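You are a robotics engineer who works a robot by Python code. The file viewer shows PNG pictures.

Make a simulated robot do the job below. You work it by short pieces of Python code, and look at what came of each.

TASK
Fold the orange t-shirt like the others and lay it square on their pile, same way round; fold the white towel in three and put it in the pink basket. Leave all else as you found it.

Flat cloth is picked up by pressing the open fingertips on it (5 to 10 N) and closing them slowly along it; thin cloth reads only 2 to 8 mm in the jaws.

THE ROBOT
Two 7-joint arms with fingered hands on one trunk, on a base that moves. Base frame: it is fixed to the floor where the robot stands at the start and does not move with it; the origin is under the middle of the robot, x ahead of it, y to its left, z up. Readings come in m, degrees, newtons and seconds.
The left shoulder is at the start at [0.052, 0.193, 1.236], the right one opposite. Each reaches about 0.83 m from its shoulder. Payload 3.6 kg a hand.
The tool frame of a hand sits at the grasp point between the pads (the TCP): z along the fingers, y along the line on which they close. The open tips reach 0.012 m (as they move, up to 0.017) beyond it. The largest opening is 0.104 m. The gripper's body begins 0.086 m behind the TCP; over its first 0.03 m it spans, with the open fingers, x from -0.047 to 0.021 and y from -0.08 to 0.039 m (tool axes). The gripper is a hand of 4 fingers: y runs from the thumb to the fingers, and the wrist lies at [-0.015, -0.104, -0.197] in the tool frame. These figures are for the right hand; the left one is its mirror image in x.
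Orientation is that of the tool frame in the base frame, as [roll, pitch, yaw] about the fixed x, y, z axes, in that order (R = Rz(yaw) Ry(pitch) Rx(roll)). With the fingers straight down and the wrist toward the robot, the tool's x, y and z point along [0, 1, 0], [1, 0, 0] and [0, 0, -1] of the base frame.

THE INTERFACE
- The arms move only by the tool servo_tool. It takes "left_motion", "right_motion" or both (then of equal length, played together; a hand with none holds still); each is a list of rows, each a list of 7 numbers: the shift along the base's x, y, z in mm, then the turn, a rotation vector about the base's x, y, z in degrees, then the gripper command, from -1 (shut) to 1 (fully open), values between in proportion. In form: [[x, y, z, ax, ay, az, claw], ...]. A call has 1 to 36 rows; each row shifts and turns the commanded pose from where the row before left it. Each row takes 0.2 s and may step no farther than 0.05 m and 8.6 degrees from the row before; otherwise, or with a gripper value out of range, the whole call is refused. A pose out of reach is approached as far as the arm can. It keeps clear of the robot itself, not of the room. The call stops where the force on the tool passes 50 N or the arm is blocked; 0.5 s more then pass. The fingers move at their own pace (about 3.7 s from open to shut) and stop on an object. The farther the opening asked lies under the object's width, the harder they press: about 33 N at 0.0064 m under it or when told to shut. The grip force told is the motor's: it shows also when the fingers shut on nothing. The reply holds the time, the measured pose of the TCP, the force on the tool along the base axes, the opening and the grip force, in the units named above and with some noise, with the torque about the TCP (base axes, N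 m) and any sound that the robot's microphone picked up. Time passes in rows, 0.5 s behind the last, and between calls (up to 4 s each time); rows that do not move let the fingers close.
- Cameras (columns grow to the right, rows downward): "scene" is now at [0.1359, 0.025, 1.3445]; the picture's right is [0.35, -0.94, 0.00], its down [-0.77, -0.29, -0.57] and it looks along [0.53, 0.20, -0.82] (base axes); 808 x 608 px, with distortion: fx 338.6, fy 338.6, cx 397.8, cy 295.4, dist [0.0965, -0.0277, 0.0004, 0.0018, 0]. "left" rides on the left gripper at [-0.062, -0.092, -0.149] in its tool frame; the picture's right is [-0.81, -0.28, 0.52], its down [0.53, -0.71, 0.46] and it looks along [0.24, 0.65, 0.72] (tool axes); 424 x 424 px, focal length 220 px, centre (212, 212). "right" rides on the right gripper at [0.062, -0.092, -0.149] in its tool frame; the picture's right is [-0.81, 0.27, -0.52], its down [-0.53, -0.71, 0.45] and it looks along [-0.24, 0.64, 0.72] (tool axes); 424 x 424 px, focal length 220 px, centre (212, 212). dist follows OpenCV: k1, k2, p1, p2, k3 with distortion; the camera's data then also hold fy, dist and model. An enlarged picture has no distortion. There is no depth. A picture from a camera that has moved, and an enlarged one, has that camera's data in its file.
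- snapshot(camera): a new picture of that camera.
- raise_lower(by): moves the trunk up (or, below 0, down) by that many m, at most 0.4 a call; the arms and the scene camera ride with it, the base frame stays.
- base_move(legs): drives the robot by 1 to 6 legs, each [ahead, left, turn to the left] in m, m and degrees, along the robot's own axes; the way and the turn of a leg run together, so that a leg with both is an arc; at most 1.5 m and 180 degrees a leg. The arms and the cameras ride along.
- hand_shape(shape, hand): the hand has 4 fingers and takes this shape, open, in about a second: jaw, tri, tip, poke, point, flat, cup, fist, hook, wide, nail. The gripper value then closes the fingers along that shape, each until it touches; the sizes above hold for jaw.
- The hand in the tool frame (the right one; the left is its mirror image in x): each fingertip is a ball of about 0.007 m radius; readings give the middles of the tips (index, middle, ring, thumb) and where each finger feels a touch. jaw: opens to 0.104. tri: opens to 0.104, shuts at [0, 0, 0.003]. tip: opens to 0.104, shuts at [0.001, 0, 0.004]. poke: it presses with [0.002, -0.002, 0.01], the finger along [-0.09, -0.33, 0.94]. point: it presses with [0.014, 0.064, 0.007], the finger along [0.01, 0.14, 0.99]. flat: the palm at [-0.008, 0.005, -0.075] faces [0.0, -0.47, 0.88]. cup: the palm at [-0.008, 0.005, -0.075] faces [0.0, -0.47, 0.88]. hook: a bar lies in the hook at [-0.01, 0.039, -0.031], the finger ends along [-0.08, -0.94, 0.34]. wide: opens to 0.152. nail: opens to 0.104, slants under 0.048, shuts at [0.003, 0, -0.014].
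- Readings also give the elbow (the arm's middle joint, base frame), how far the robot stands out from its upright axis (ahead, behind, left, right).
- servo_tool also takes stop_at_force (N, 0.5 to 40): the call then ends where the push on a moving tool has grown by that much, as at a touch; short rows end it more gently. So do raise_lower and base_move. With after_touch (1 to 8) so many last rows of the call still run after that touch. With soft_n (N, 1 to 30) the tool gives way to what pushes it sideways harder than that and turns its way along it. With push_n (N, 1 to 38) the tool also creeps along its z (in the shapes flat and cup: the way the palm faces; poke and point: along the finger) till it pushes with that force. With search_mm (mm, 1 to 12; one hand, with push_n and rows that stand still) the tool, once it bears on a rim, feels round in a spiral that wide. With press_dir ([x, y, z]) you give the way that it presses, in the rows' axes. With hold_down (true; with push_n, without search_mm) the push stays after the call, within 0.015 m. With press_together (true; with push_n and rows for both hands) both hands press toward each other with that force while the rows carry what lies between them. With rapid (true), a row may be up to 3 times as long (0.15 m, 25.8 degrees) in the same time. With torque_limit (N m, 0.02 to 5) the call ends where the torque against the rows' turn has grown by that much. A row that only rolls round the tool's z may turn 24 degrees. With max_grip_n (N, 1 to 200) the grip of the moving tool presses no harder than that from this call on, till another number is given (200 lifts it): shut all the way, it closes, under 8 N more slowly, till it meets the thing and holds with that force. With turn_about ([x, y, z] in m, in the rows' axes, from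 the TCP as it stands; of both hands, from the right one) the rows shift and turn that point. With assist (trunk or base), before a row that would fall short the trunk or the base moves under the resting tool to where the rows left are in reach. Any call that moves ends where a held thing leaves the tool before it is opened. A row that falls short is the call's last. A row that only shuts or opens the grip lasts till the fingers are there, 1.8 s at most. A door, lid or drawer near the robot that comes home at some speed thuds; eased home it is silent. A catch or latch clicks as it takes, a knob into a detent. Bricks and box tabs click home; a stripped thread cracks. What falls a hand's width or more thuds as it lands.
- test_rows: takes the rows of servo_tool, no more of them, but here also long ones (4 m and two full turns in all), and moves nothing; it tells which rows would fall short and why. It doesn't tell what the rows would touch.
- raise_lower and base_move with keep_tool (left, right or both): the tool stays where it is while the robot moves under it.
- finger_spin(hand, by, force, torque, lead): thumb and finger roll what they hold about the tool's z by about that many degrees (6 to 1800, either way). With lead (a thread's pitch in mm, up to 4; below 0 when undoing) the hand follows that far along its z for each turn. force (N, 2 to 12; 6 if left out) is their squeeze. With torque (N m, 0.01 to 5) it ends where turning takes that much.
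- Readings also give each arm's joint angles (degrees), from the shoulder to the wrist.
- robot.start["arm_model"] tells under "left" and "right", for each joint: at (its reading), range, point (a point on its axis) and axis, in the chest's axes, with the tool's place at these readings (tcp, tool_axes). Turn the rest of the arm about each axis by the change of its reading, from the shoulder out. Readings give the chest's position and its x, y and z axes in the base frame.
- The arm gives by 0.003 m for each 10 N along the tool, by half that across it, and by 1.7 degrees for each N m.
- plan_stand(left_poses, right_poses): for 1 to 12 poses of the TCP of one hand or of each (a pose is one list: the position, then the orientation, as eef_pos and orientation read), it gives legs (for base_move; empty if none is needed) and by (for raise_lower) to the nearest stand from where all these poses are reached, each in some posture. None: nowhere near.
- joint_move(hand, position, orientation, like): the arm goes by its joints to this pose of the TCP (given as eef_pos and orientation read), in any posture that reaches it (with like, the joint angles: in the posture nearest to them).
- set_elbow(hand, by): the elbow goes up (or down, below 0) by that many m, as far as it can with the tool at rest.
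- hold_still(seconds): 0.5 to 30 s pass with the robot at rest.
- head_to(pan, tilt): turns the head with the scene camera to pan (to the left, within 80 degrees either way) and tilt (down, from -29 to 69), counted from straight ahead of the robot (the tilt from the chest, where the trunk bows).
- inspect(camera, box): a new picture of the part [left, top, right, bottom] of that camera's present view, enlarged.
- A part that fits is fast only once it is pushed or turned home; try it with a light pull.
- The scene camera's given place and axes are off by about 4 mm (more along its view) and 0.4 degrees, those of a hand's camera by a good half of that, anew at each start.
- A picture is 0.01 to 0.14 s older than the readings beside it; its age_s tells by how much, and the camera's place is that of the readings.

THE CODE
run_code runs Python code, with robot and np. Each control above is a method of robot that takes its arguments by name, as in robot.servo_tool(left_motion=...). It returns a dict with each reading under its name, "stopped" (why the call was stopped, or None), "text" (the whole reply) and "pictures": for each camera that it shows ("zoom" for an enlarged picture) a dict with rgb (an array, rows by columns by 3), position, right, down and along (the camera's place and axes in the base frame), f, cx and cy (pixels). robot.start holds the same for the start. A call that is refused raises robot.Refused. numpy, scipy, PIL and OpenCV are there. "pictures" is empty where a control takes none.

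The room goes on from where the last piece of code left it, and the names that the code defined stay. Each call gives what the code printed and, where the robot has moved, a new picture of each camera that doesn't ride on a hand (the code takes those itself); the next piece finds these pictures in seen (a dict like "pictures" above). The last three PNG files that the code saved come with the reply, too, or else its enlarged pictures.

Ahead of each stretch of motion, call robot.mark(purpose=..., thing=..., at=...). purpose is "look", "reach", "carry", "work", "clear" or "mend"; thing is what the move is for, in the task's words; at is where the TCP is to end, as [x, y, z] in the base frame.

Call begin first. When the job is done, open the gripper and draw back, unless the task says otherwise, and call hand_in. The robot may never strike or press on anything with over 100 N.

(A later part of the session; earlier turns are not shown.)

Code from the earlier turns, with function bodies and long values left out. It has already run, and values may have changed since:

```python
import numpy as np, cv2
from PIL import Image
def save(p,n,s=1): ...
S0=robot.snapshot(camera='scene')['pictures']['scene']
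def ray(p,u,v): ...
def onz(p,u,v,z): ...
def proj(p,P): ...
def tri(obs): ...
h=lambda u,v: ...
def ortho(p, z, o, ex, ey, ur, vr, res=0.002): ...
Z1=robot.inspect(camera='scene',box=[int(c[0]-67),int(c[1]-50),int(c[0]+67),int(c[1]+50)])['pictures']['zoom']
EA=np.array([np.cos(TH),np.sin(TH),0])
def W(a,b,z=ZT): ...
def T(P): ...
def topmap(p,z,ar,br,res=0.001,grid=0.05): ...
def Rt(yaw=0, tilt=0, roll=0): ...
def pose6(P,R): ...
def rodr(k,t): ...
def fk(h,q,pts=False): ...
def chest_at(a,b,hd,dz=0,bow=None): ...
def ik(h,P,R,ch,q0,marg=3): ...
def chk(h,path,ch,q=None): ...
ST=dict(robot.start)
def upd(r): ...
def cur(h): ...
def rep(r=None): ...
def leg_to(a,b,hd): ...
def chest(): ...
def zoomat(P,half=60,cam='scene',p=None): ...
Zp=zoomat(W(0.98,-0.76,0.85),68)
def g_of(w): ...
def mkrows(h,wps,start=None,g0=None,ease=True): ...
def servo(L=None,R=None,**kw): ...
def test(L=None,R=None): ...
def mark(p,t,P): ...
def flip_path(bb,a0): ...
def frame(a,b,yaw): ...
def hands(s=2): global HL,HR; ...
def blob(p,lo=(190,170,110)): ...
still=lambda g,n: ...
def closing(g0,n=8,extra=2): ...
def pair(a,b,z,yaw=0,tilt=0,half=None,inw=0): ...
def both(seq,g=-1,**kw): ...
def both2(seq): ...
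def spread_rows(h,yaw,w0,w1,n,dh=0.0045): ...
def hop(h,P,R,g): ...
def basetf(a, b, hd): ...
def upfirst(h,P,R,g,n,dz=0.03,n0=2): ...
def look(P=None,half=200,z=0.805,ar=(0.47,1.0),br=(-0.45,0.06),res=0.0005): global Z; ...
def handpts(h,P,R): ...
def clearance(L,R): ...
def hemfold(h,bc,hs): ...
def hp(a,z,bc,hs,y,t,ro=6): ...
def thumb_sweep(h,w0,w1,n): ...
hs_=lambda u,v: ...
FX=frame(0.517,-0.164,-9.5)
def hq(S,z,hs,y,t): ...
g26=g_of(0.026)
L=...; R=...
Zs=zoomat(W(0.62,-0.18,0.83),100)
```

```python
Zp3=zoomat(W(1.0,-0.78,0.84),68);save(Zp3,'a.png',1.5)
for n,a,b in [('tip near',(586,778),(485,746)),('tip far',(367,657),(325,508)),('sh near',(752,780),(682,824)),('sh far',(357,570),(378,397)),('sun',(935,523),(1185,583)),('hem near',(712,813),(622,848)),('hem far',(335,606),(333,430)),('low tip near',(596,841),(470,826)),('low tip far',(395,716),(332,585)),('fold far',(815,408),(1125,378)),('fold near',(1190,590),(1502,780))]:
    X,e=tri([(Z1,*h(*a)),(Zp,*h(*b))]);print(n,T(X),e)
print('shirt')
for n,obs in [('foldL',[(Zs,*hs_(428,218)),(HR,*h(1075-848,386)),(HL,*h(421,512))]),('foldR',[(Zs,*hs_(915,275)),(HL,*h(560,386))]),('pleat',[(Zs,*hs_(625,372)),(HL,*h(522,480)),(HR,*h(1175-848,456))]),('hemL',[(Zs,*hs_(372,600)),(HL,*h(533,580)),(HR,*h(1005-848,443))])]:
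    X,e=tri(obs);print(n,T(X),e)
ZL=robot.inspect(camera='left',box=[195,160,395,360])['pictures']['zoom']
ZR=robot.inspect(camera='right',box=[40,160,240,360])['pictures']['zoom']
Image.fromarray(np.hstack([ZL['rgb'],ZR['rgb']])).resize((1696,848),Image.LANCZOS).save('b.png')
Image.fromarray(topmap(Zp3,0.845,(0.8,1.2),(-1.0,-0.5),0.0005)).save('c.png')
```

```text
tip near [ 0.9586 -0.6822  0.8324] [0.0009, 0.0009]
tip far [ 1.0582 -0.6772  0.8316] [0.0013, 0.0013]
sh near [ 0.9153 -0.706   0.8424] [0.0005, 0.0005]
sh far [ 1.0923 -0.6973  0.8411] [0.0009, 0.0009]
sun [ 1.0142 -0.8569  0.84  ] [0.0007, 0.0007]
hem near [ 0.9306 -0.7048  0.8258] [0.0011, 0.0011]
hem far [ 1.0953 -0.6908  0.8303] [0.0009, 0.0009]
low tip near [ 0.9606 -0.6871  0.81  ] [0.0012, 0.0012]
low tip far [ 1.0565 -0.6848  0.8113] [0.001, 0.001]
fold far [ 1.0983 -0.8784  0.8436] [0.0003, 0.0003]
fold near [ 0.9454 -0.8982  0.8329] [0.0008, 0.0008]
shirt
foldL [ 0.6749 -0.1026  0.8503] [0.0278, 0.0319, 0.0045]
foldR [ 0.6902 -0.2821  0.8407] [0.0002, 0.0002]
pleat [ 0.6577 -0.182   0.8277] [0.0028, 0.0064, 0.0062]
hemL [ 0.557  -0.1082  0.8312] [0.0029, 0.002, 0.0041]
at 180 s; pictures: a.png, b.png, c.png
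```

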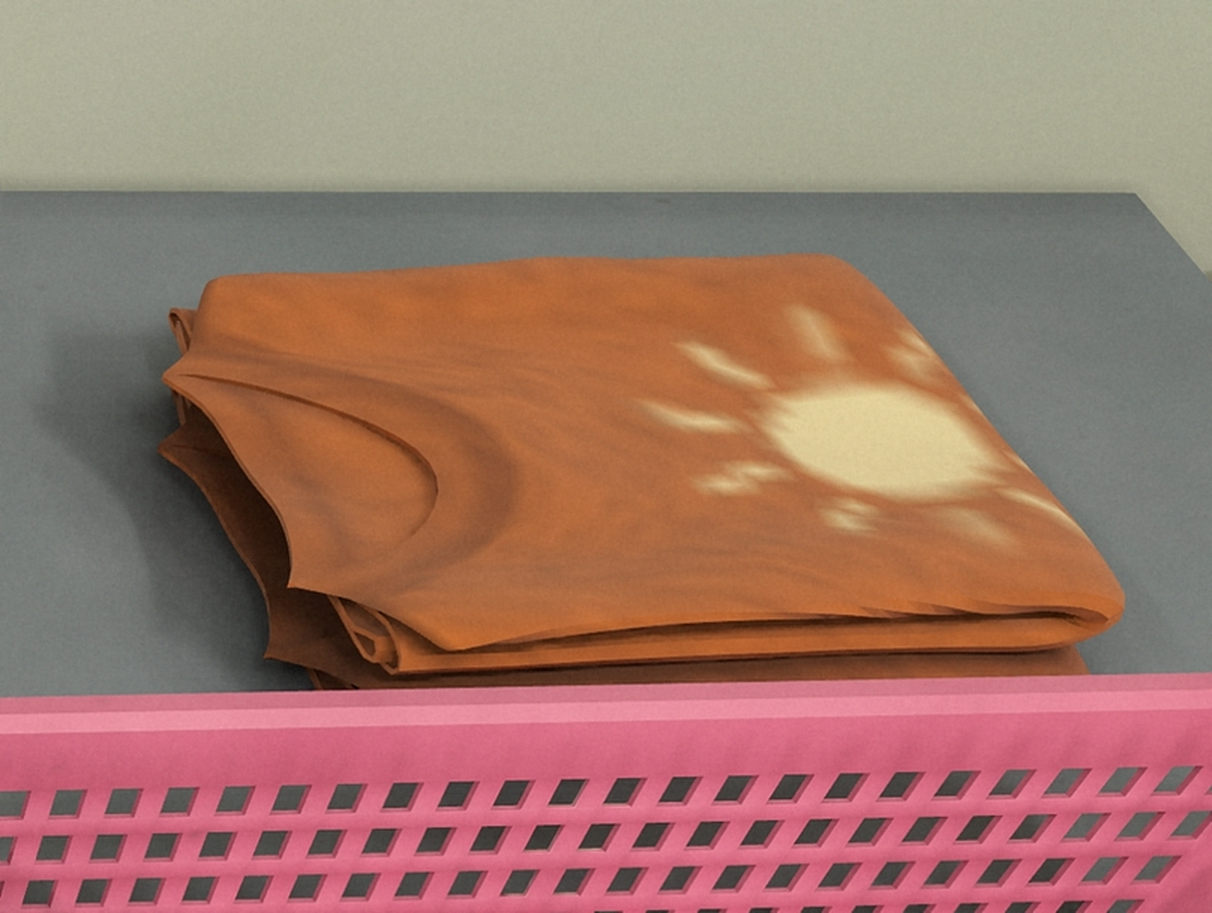

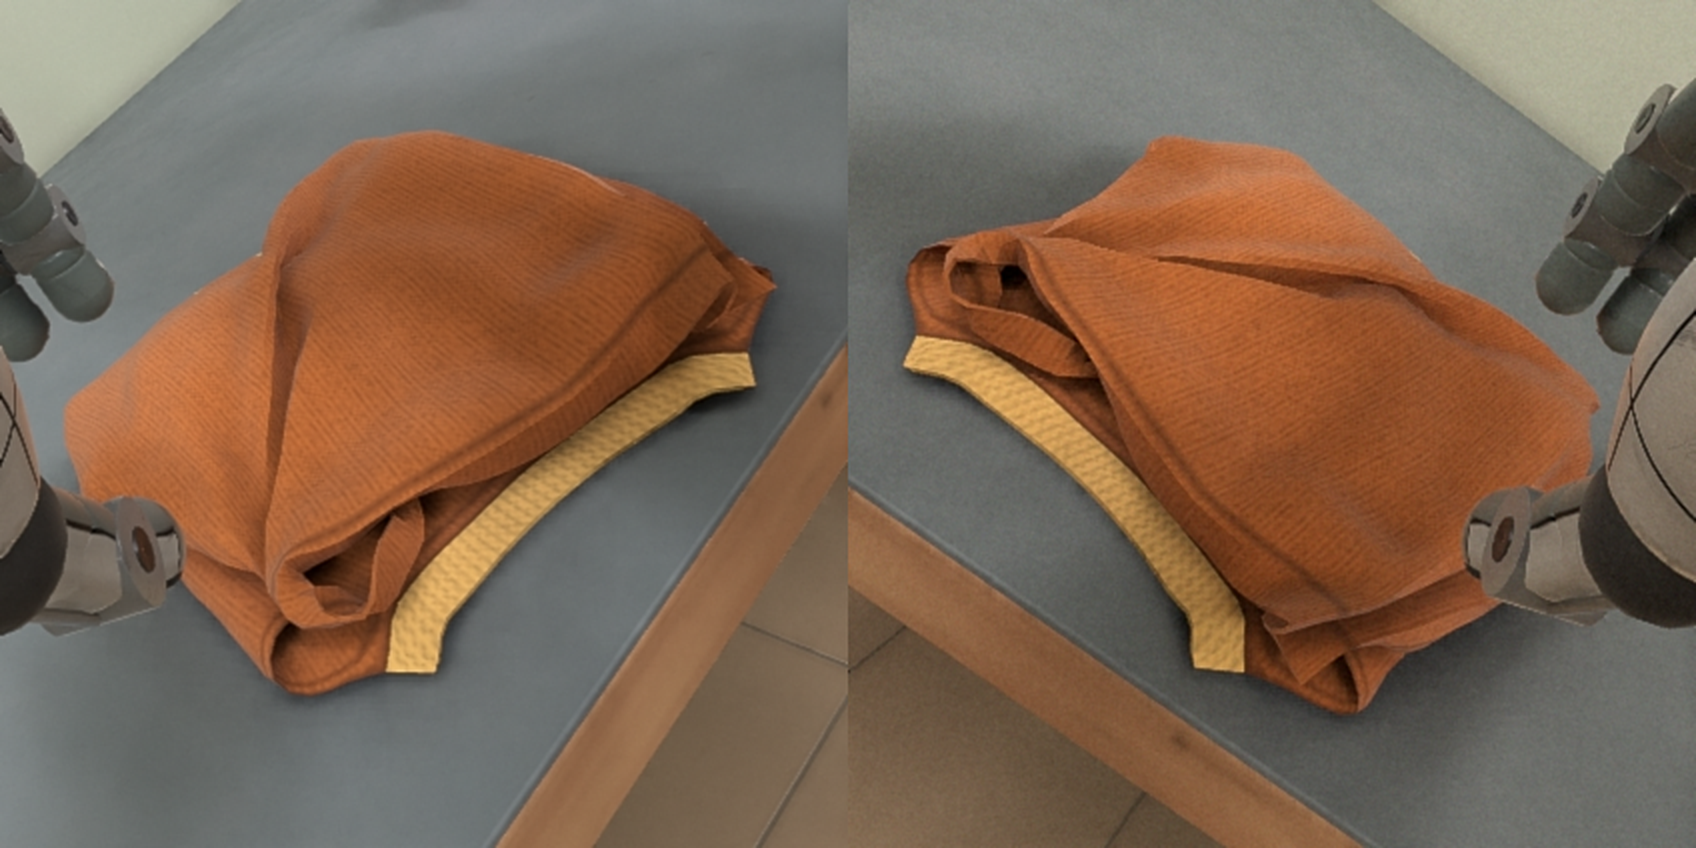

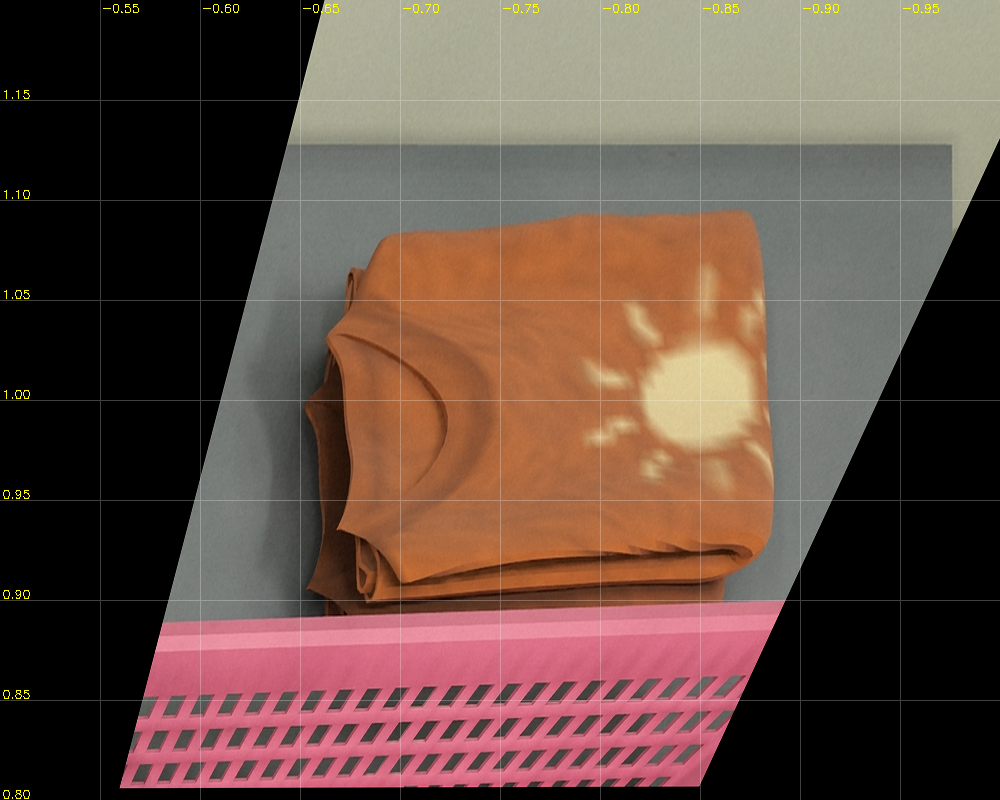

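```python
for uv in [(676,424),(684,434),(724,432),(728,438),(280,398),(270,398)]: print('leg foot',T(onz(S0,*uv,0.0)))
sc=seen['scene']
for uv in [(617,402),(660,403),(221,402),(178,402)]: print('leg foot',T(onz(sc,*uv,0.0)))
print('toes',T(onz(sc,345,529,0.06)),T(onz(sc,445,529,0.06)),'shin',T(onz(sc,338,606,0.3)),T(onz(sc,338,606,0.45)))
PF=frame(1.018,-0.893,93)   # S toward collar, t>0 toward robot (near)
def lay(S,z,yl,tl,yr,tr,hs=0.062,rl=0):
    return (PF(S,hs,z),Rt(yl,tl,rl)),(PF(S,-hs,z),Rt(yr,tr))
seq=[lay(0.25,1.12,25,10,62,15),lay(0.23,1.055,25,10,62,15),lay(0.08,0.99,25,12,65,22),lay(0.01,0.875,25,15,68,28)]
for (A,B,hd,dz) in [(0.39,-0.78,15,0),(0.38,-0.78,15,-0.1)]:
    print(A,B,hd,dz);ch=chest_at(A,B,hd,dz)
    chk('left',[s[0] for s in seq],ch,[70,20,-50,70,40,-50,20]);chk('right',[s[1] for s in seq],ch,[70,30,-50,70,80,-50,-40])
```

```text
leg foot [ 0.5664 -0.9977  0.    ]
leg foot [ 0.5336 -1.0113  0.    ]
leg foot [ 0.5549 -1.1494  0.    ]
leg foot [ 0.5353 -1.1534 -0.    ]
leg foot [0.5349 0.4815 0.    ]
leg foot [0.5326 0.5201 0.    ]
leg foot [ 0.546  -1.0121 -0.    ]
leg foot [ 0.5468 -1.1641  0.    ]
leg foot [ 0.5364  0.4881 -0.    ]
leg foot [ 0.5396  0.646  -0.    ]
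toes [ 0.1432 -0.0266  0.06  ] [ 0.1445 -0.3301  0.06  ] shin [ 0.0155 -0.0542  0.3   ] [ 0.0389 -0.0734  0.45  ]
0.39 -0.78 15 0
l [ 0.943 -0.647  1.12 ] err 0 0.0 [  88.    5.  -51.   97.   15. -112.   59.] elb [ 0.67 -0.5   1.13] wr [ 0.81 -0.69  1.3 ]
l [ 0.944 -0.667  1.055] err 0 0.0 [  82.    5.  -56.   97.   11. -106.   63.] elb [ 0.66 -0.5   1.1 ] wr [ 0.81 -0.71  1.23]
l [ 0.952 -0.816  0.99 ] err 0 0.0 [ 84. -15. -72.  73.   7. -99.  80.] elb [ 0.67 -0.62  1.11] wr [ 0.82 -0.86  1.16]
l [ 0.956 -0.886  0.875] err 27 3.8 [ 79. -20. -90.  60.   6. -84.  96.] elb [ 0.66 -0.65  1.09] wr [ 0.79 -0.9   1.04]
r [ 1.067 -0.64   1.12 ] err 0 0.0 [ 98.  19. -49.  60.  74. -63. -18.] elb [ 0.8  -0.95  1.18] wr [ 1.01 -0.78  1.28]
r [ 1.068 -0.66   1.055] err 0 0.0 [ 90.  23. -49.  63.  74. -58. -21.] elb [ 0.79 -0.98  1.15] wr [ 1.01 -0.8   1.22]
r [ 1.076 -0.81   0.99 ] err 0 0.0 [ 73.  37. -34.  65.  92. -58. -50.] elb [ 0.75 -1.07  1.1 ] wr [ 1.02 -0.97  1.13]
r [ 1.079 -0.88   0.875] err 0 0.0 [ 70.  30. -23.  31. 105. -66. -91.] elb [ 0.75 -1.04  1.08] wr [ 1.02 -1.06  1.  ]
0.38 -0.78 15 -0.1
l [ 0.943 -0.647  1.12 ] err 0 0.0 [ 108.    6.  -54.   88.   32. -112.   62.] elb [ 0.68 -0.49  1.13] wr [ 0.81 -0.69  1.3 ]
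l [ 0.944 -0.667  1.055] err 0 0.0 [ 101.    6.  -59.   91.   28. -109.   67.] elb [ 0.68 -0.49  1.09] wr [ 0.81 -0.71  1.23]
l [ 0.952 -0.816  0.99 ] err 0 0.0 [  99.  -16.  -70.   72.   20. -104.   78.] elb [ 0.69 -0.62  1.08] wr [ 0.82 -0.86  1.16]
l [ 0.956 -0.886  0.875] err 24 3.4 [ 94. -20. -90.  66.  21. -91.  95.] elb [ 0.68 -0.64  1.05] wr [ 0.8  -0.9   1.04]
r [ 1.067 -0.64   1.12 ] err 0 0.0 [111.  13. -46.  46.  75. -71. -22.] elb [ 0.79 -0.92  1.15] wr [ 1.01 -0.78  1.28]
r [ 1.068 -0.66   1.055] err 0 0.0 [101.  19. -46.  56.  75. -68. -21.] elb [ 0.79 -0.95  1.1 ] wr [ 1.01 -0.8   1.22]
r [ 1.076 -0.81   0.99 ] err 0 0.0 [ 84.  37. -33.  65.  89. -67. -42.] elb [ 0.76 -1.06  1.04] wr [ 1.02 -0.97  1.13]
r [ 1.079 -0.88   0.875] err 0 0.0 [ 72.  36. -23.  49. 100. -68. -72.] elb [ 0.73 -1.07  0.99] wr [ 1.02 -1.06  1.  ]
at 180 s; pictures: none, as the robot has not moved
```

```python
seqH=[lay(0.26,1.12,15,20,55,20),lay(0.23,1.055,15,18,58,20),lay(0.12,1.02,15,15,60,22)]
seqL=[lay(0.12,1.02,15,15,60,22),lay(0.05,0.94,15,15,62,25),lay(0.01,0.875,15,15,65,30)]
for sq,dz in((seqH,0),(seqL,-0.08)):
    ch=chest_at(0.385,-0.83,0,dz);print(dz)
    chk('left',[s[0] for s in sq],ch,[70,20,-50,70,40,-50,20]);chk('right',[s[1] for s in sq],ch,[70,30,-50,70,80,-50,-40])
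ch=chest()
chk('left',[(W(0.712,-0.13,0.826),Rt(-30,0,-5))],ch,ST['left_joint angles']);chk('right',[(W(0.685,-0.262,0.826),Rt(2,0,5))],ch,ST['right_joint angles'])
for s in seqH+seqL:
    a,ra=handpts('left',*s[0]);b,rb=handpts('right',*s[1]);print(round((np.linalg.norm(a[:,None]-b[None],axis=2)-ra[:,None]-rb[None]).min(),3),end=' ')
```

```text
0
l [ 0.942 -0.637  1.12 ] err 0 0.0 [  75.   37.  -38.  122.   18. -103.   54.] elb [ 0.66 -0.46  1.1 ] wr [ 0.78 -0.66  1.27]
l [ 0.944 -0.667  1.055] err 0 0.0 [ 69.  34. -43. 119.  12. -99.  58.] elb [ 0.65 -0.48  1.07] wr [ 0.79 -0.69  1.21]
l [ 0.95  -0.776  1.02 ] err 0 0.0 [  72.   17.  -53.  108.    3. -103.   64.] elb [ 0.68 -0.57  1.06] wr [ 0.8  -0.8   1.18]
r [ 1.066 -0.63   1.12 ] err 0 0.0 [109. -17. -51.  19.  78. -48. -31.] elb [ 0.73 -0.91  1.24] wr [ 0.98 -0.77  1.27]
r [ 1.068 -0.66   1.055] err 0 0.0 [ 99. -11. -51.  27.  79. -47. -37.] elb [ 0.74 -0.94  1.19] wr [ 0.99 -0.81  1.2 ]
r [ 1.074 -0.77   1.02 ] err 0 0.0 [ 90.   6. -47.  45.  83. -51. -44.] elb [ 0.73 -1.03  1.14] wr [ 1.   -0.93  1.16]
-0.08
l [ 0.95  -0.776  1.02 ] err 0 0.0 [  81.   14.  -48.  108.    8. -112.   58.] elb [ 0.71 -0.58  1.02] wr [ 0.8  -0.8   1.18]
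l [ 0.953 -0.846  0.94 ] err 0 0.0 [  75.    6.  -57.   98.   -1. -104.   66.] elb [ 0.7  -0.63  0.99] wr [ 0.8  -0.87  1.1 ]
l [ 0.956 -0.886  0.875] err 0 0.0 [ 72.   1. -63.  88.  -6. -97.  72.] elb [ 0.69 -0.66  0.97] wr [ 0.81 -0.91  1.04]
r [ 1.074 -0.77   1.02 ] err 0 0.0 [ 97.   7. -48.  47.  83. -57. -37.] elb [ 0.74 -1.04  1.1 ] wr [ 1.   -0.93  1.16]
r [ 1.077 -0.84   0.94 ] err 0 0.0 [ 87.  13. -42.  45.  91. -57. -56.] elb [ 0.73 -1.07  1.05] wr [ 1.01 -1.    1.07]
r [ 1.079 -0.88   0.875] err 0 0.0 [ 87.   9. -32.  22. 100. -62. -84.] elb [ 0.73 -1.06  1.05] wr [ 1.01 -1.06  0.99]
l [ 0.712 -0.13   0.826] err 0 0.0 [ 76.   4. -36.  36.  47. -50. -19.] elb [0.36 0.01 1.07] wr [ 0.64 -0.05  1.02]
r [ 0.685 -0.262  0.826] err 0 0.0 [ 64.  11. -38.  64.  18. -60.  31.] elb [ 0.32 -0.42  1.02] wr [ 0.58 -0.3   1.02]
0.021 0.028 0.032 0.032 0.04 0.048
at 180 s; pictures: none, as the robot has not moved
```

```python
g36=g_of(0.036)
RL=Rt(-28,0,-5);RR=Rt(6,0,5)
PL=W(0.708,-0.132,0.885);PR=W(0.683,-0.262,0.885)
mark('reach','orange t-shirt',PL)
L=mkrows('left',[(W(0.63,-0.112,0.915),Rt(-29,13,-3),g36,5),(PL,RL,g36,5)]);R=mkrows('right',[(W(0.605,-0.255,0.915),Rt(9,13,3),g36,5),(PR,RR,g36,5)])
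print(clearance(L,R));test(L,R)
r=servo(L,R);rep();hands()
ms=[topmap(p,0.83,(0.58,0.80),(-0.34,-0.06),0.0004,0.02) for p in (HL,HR)]
Image.fromarray(np.hstack(ms)).save('b.png')
```

```text
[0.108 0.104 0.094 0.085 0.076 0.07  0.063 0.057 0.052 0.049]
every row is in reach
left fingertips at the last pose, as now bent (base frame): [[0.742, 0.055, 0.881], [0.746, 0.072, 0.879], [0.749, 0.089, 0.882], [0.69, 0.073, 0.882]]
right fingertips at the last pose, as now bent (base frame): [[0.751, -0.049, 0.881], [0.758, -0.065, 0.88], [0.764, -0.081, 0.882], [0.703, -0.075, 0.882]]
t 182.7 stopped None base [ 0.041  -0.1853] 0.4 trunk [-0.463, 0.073]
  l [ 0.7085 -0.1325  0.8845] [-179.8, 5.1, 78.0] F [0.1, 0.0, 0.0] w 0.0364 g 0.0 q [81.2, 14.3, -54.9, 51.8, 56.1, -53.7, 0.0]
  r [ 0.6833 -0.2619  0.8849] [-179.8, -4.9, 112.5] F [-0.7, -0.8, 0.2] w 0.0372 g 0.1 q [69.3, 16.3, -43.5, 71.9, 27.8, -66.2, 30.2]
at 183 s; pictures: scene, hands.png, b.png
```

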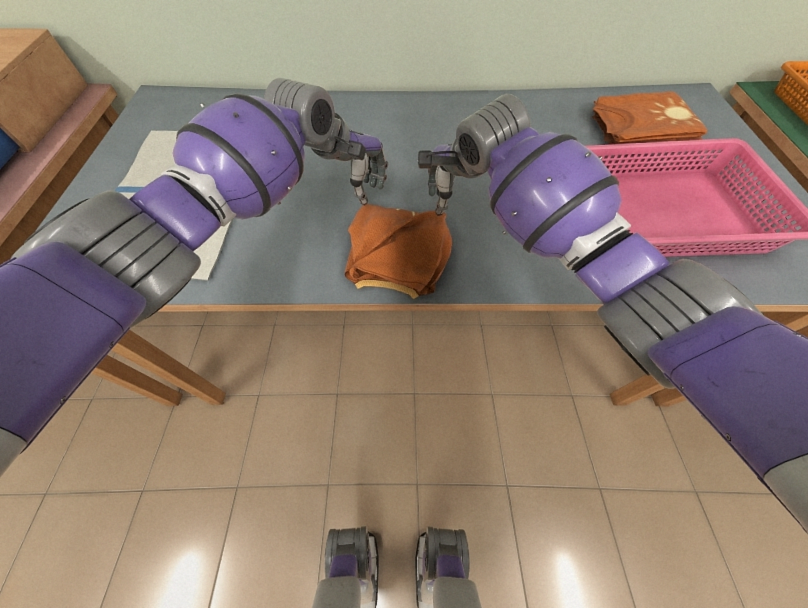

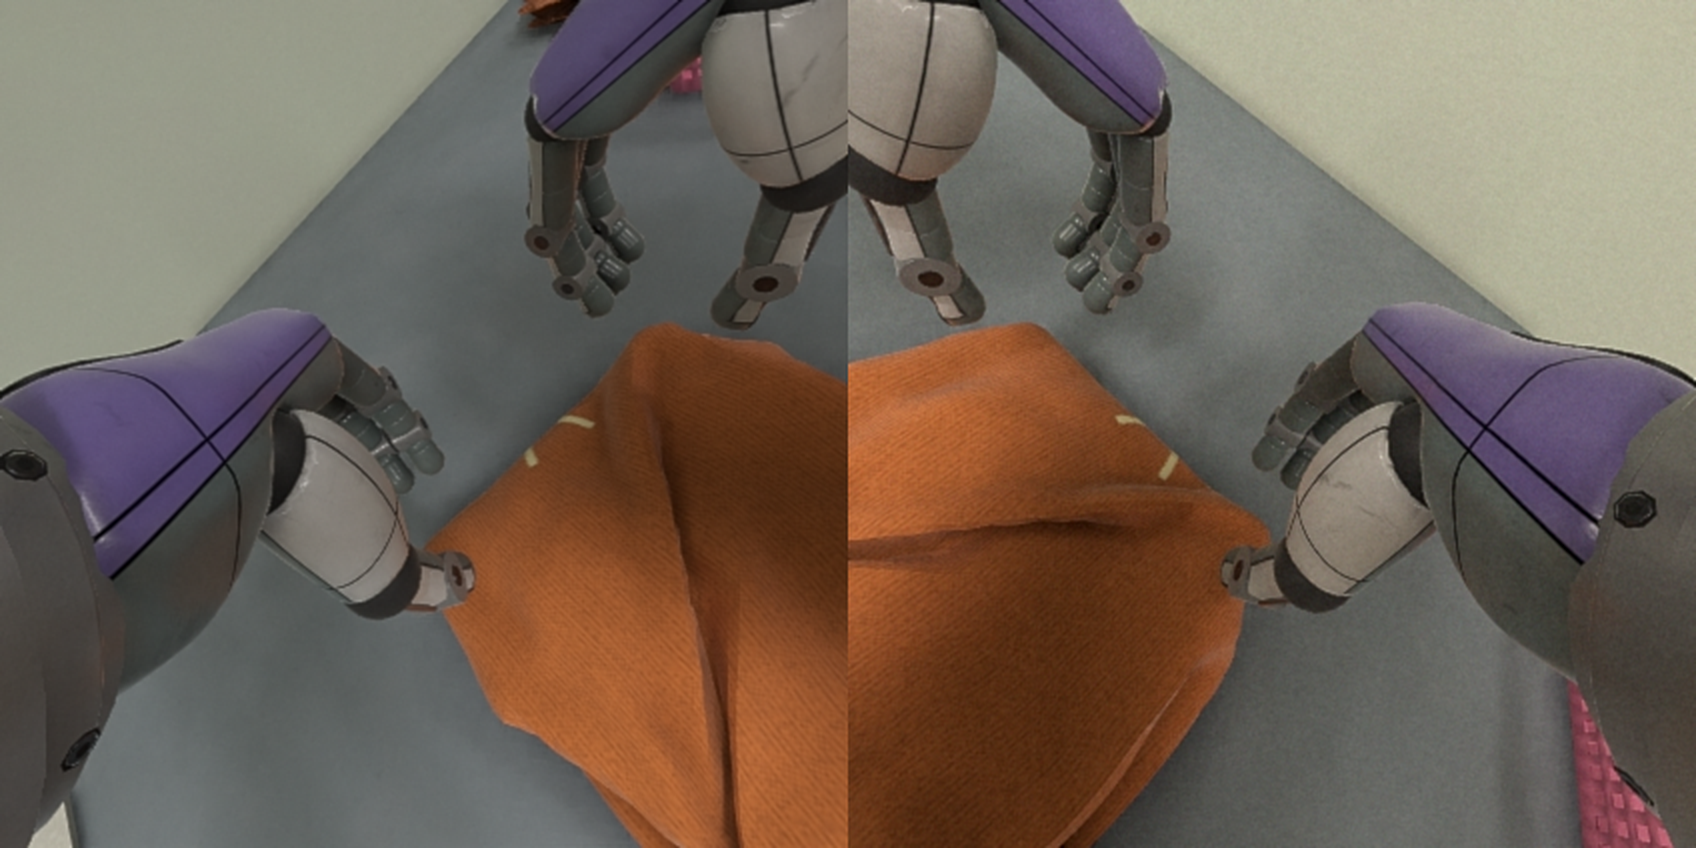

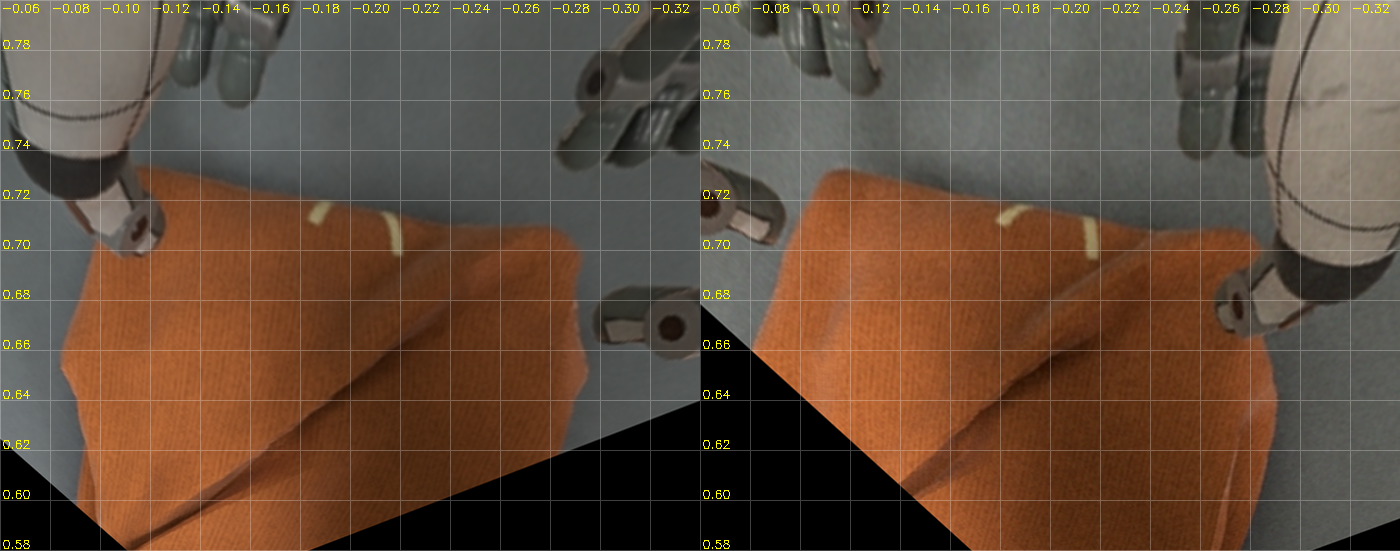

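```python
g32=g_of(0.032)
PL=W(0.714,-0.134,0.824);PR=W(0.695,-0.263,0.824)
mark('reach','orange t-shirt',PL)
L=mkrows('left',[(PL+0.004*EA+[0,0,0.022],RL,g32,3),(PL,RL,g32,4)]);R=mkrows('right',[(PR+0.004*EA+[0,0,0.022],RR,g32,3),(PR,RR,g32,4)])
r=servo(L,R);rep();hands()
```

```text
t 184.5 stopped None base [ 0.041  -0.1853] 0.4 trunk [-0.463, 0.073]
  l [ 0.7141 -0.1336  0.824 ] [-179.9, 5.0, 78.0] F [0.3, -0.3, 0.7] w 0.0319 g 0.1 q [79.8, 7.4, -53.3, 35.1, 59.0, -44.7, -11.2]
  r [ 0.6948 -0.2633  0.8245] [179.8, -4.8, 111.5] F [0.1, -0.9, 0.8] w 0.0324 g 0.0 q [68.5, 13.1, -45.9, 59.5, 26.4, -54.9, 29.4]
at 185 s; pictures: scene, hands.png
```

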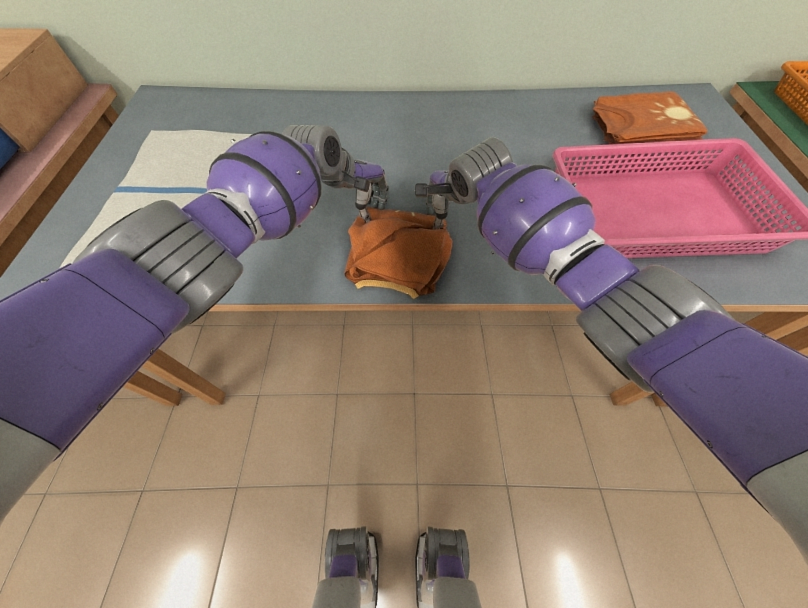

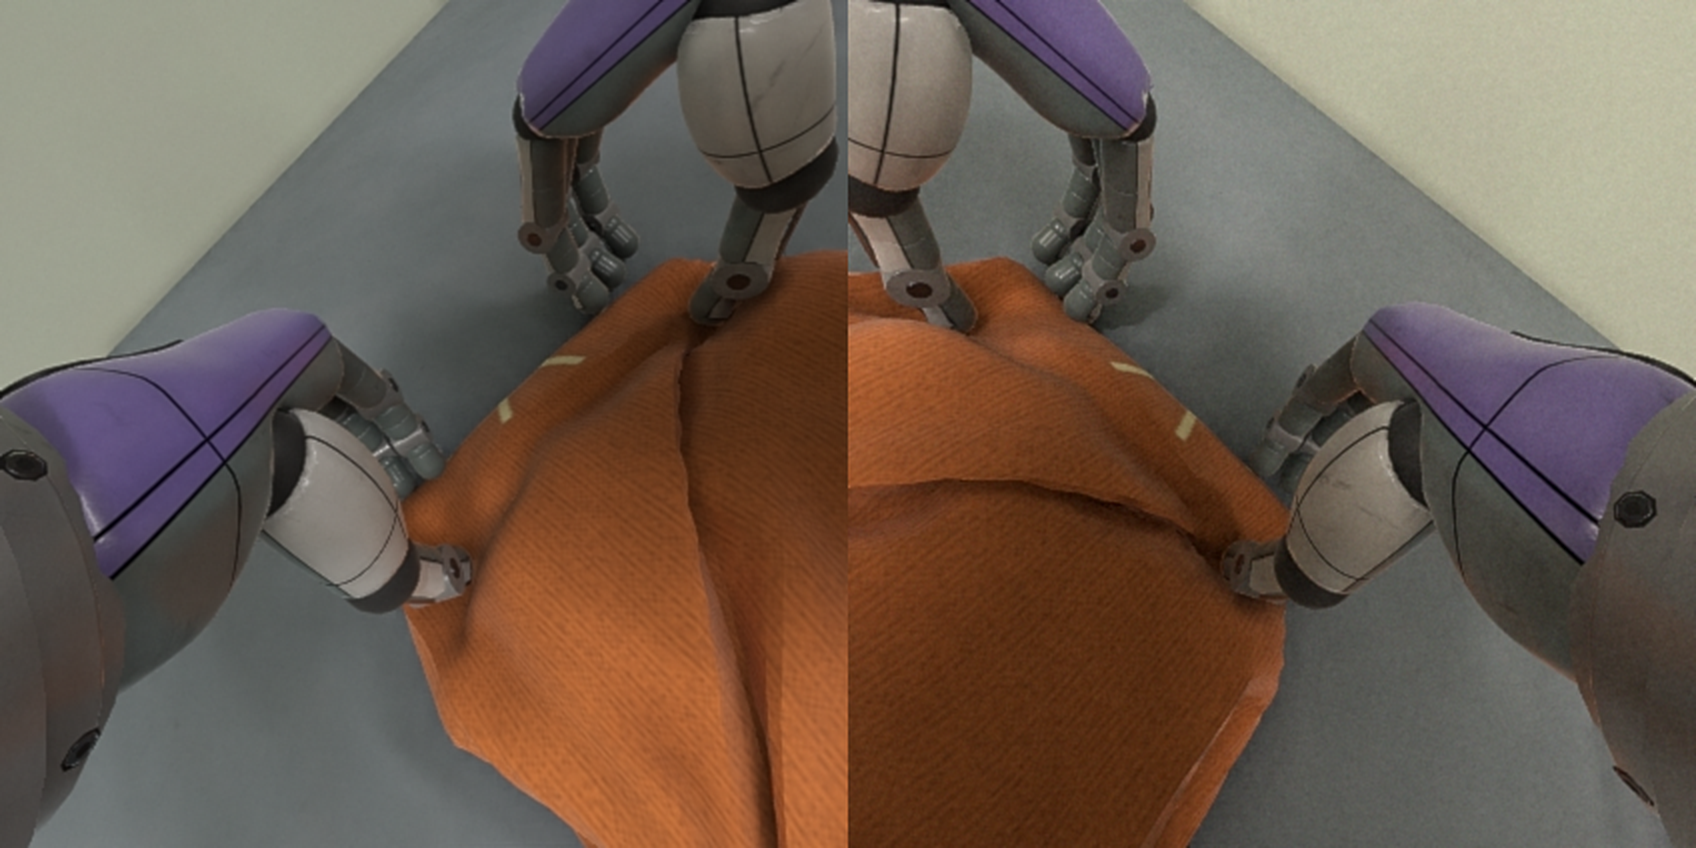

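```python
mark('work','orange t-shirt',PL-[0,0,0.003])
c=[[0,0,-3.,0,0,0,g32]]+closing(g32,7,1)
r=servo([list(x) for x in c],[list(x) for x in c]);rep();hands();print(ST['left_fingertips'],ST['right_fingertips'])
```

```text
t 187.4 stopped None base [ 0.0411 -0.1853] 0.4 trunk [-0.463, 0.073]
  l [ 0.7139 -0.1338  0.8214] [-179.9, 5.1, 78.0] F [0.5, -0.4, 1.7] w 0.0055 g 32.5 q [79.7, 7.1, -53.2, 34.4, 59.2, -44.3, -11.8]
  r [ 0.695  -0.2637  0.8214] [179.8, -4.8, 111.5] F [0.1, -0.7, 0.6] w 0.0058 g 32.9 q [68.4, 12.9, -45.9, 58.9, 26.4, -54.3, 29.2]
[[-0.0048, 0.0145, 0.0049], [0.0124, 0.0092, 0.0027], [0.0278, 0.0061, 0.0005], [-0.0019, -0.0011, -0.001]] [[0.0058, 0.0125, 0.0039], [-0.0099, 0.0094, 0.0028], [-0.0274, 0.0063, -0.0002], [0.0018, -0.0002, -0.0016]]
at 187 s; pictures: scene, hands.png
```

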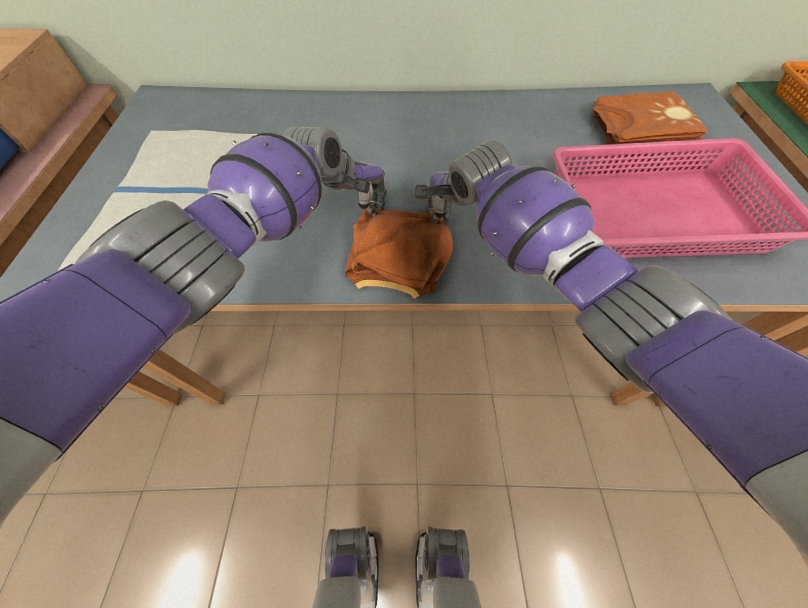

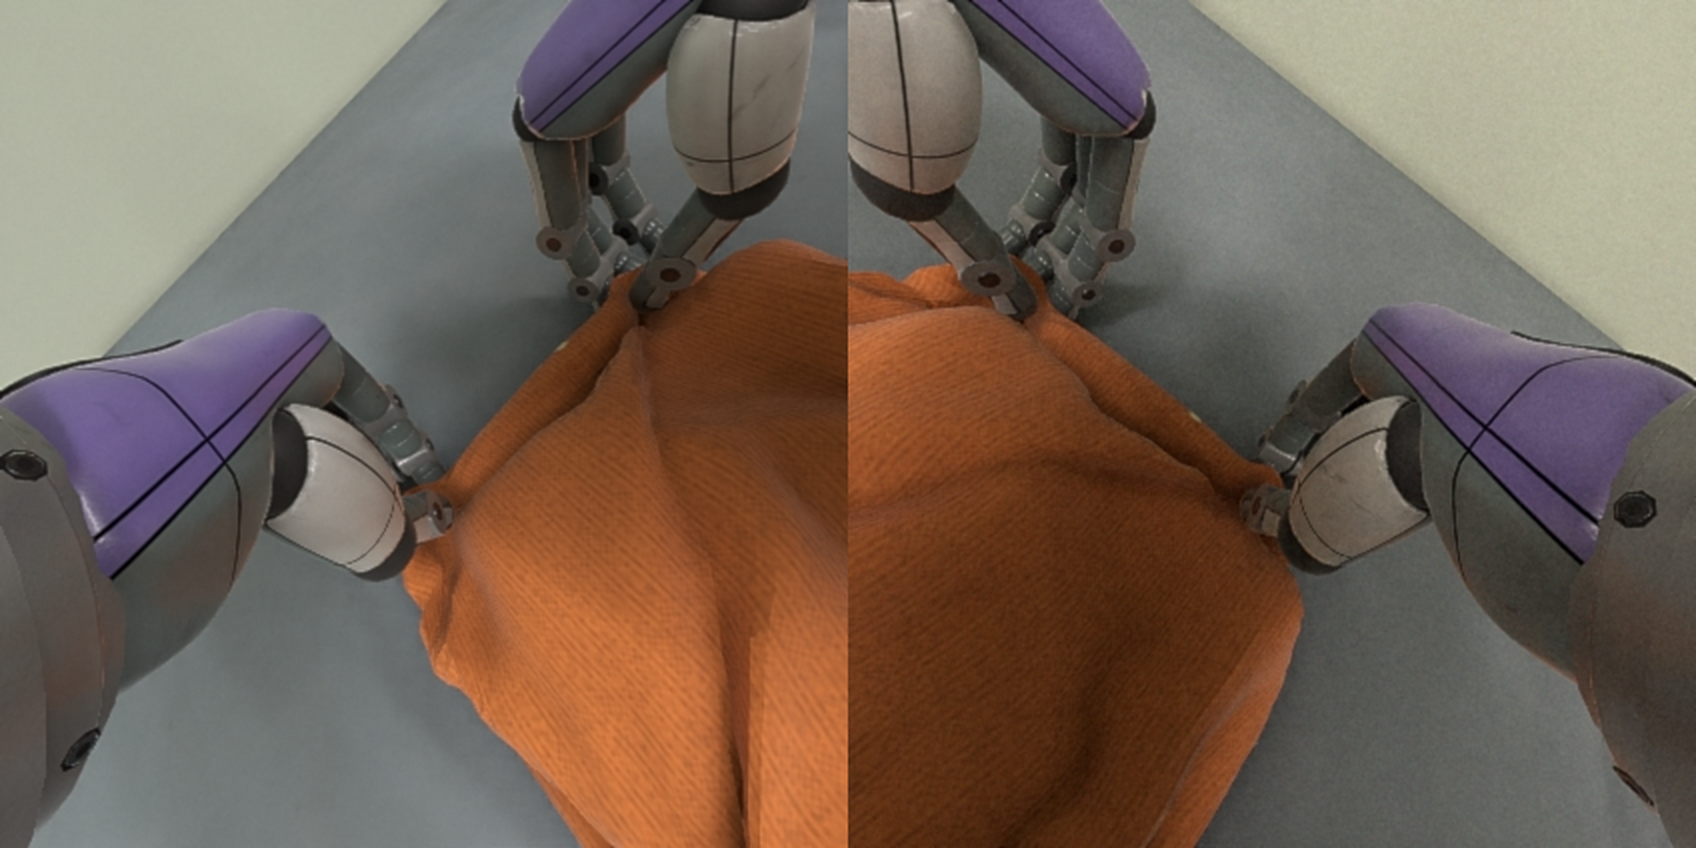

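```python
import inspect as _i
rep()
hands()
```

```text
t 187.4 stopped None base [ 0.0411 -0.1853] 0.4 trunk [-0.463, 0.073]
  l [ 0.7139 -0.1338  0.8214] [-179.9, 5.1, 78.0] F [0.5, -0.4, 1.7] w 0.0055 g 32.5 q [79.7, 7.1, -53.2, 34.4, 59.2, -44.3, -11.8]
  r [ 0.695  -0.2637  0.8214] [179.8, -4.8, 111.5] F [0.1, -0.7, 0.6] w 0.0058 g 32.9 q [68.4, 12.9, -45.9, 58.9, 26.4, -54.3, 29.2]
at 187 s; pictures: hands.png
```

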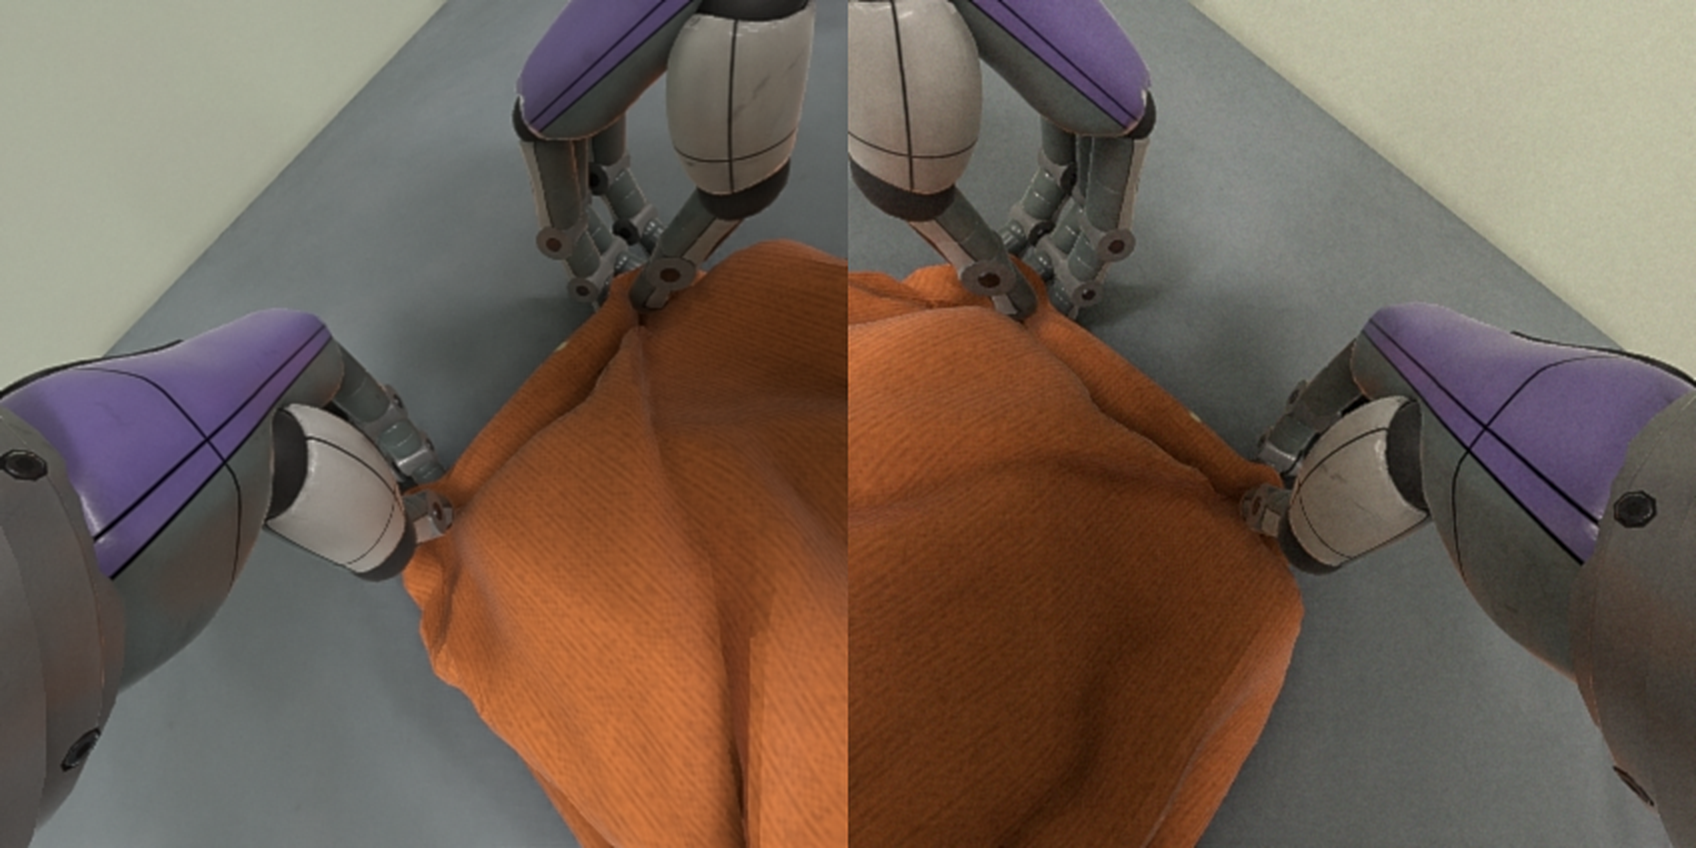

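```python
def pp(a,b,z,yaw,tl=0,tr=0,hs=0.0655,yl=-19,yr=15,rl=-5,rr=5):
    F=frame(a,b,yaw);return (F(0,hs,z),Rt(yaw+yl,tl,rl)),(F(0,-hs,z),Rt(yaw+yr,tr,rr))
print([T(x[0]).round(4) for x in pp(0.7045,-0.199,0.8214,-8.3)])
L,R=both([(pp(0.69,-0.197,0.90,-8,3,3),4),(pp(0.635,-0.19,1.0,-5,8,8),5),(pp(0.60,-0.19,1.10,0,12,12),5)])
test(L,R);print(clearance(L,R))
mark('carry','orange t-shirt',W(0.60,-0.19,1.10))
r=servo(L,R);rep()
hands()
Z=zoomat(W(0.60,-0.19,0.99),170);save(Z,'z.png',1)
```

```text
[array([ 0.714 , -0.1342,  0.8214]), array([ 0.695 , -0.2638,  0.8214])]
every row is in reach
left fingertips at the last pose, as now bent (base frame): [[0.625, 0.039, 1.098], [0.621, 0.056, 1.098], [0.617, 0.073, 1.098], [0.61, 0.043, 1.1]]
right fingertips at the last pose, as now bent (base frame): [[0.655, -0.069, 1.099], [0.66, -0.085, 1.098], [0.666, -0.101, 1.098], [0.645, -0.08, 1.1]]
[0.047 0.049 0.05  0.051 0.052 0.053 0.055 0.056 0.057 0.058 0.059 0.06
 0.06  0.061]
t 190.8 stopped None base [ 0.041  -0.1852] 0.4 trunk [-0.463, 0.073]
  l [ 0.5994 -0.1238  1.0996] [168.1, 4.9, 86.7] F [0.2, -0.3, -0.4] w 0.001 g 32.8 q [83.2, 34.2, -46.9, 111.4, 45.5, -81.4, 40.6]
  r [ 0.6001 -0.2555  1.0992] [168.4, -5.2, 121.2] F [-0.4, -0.6, -0.6] w 0.0019 g 32.7 q [75.6, 26.6, -35.8, 112.2, 37.0, -90.9, 36.5]
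at 192 s; pictures: scene, hands.png, z.png
```

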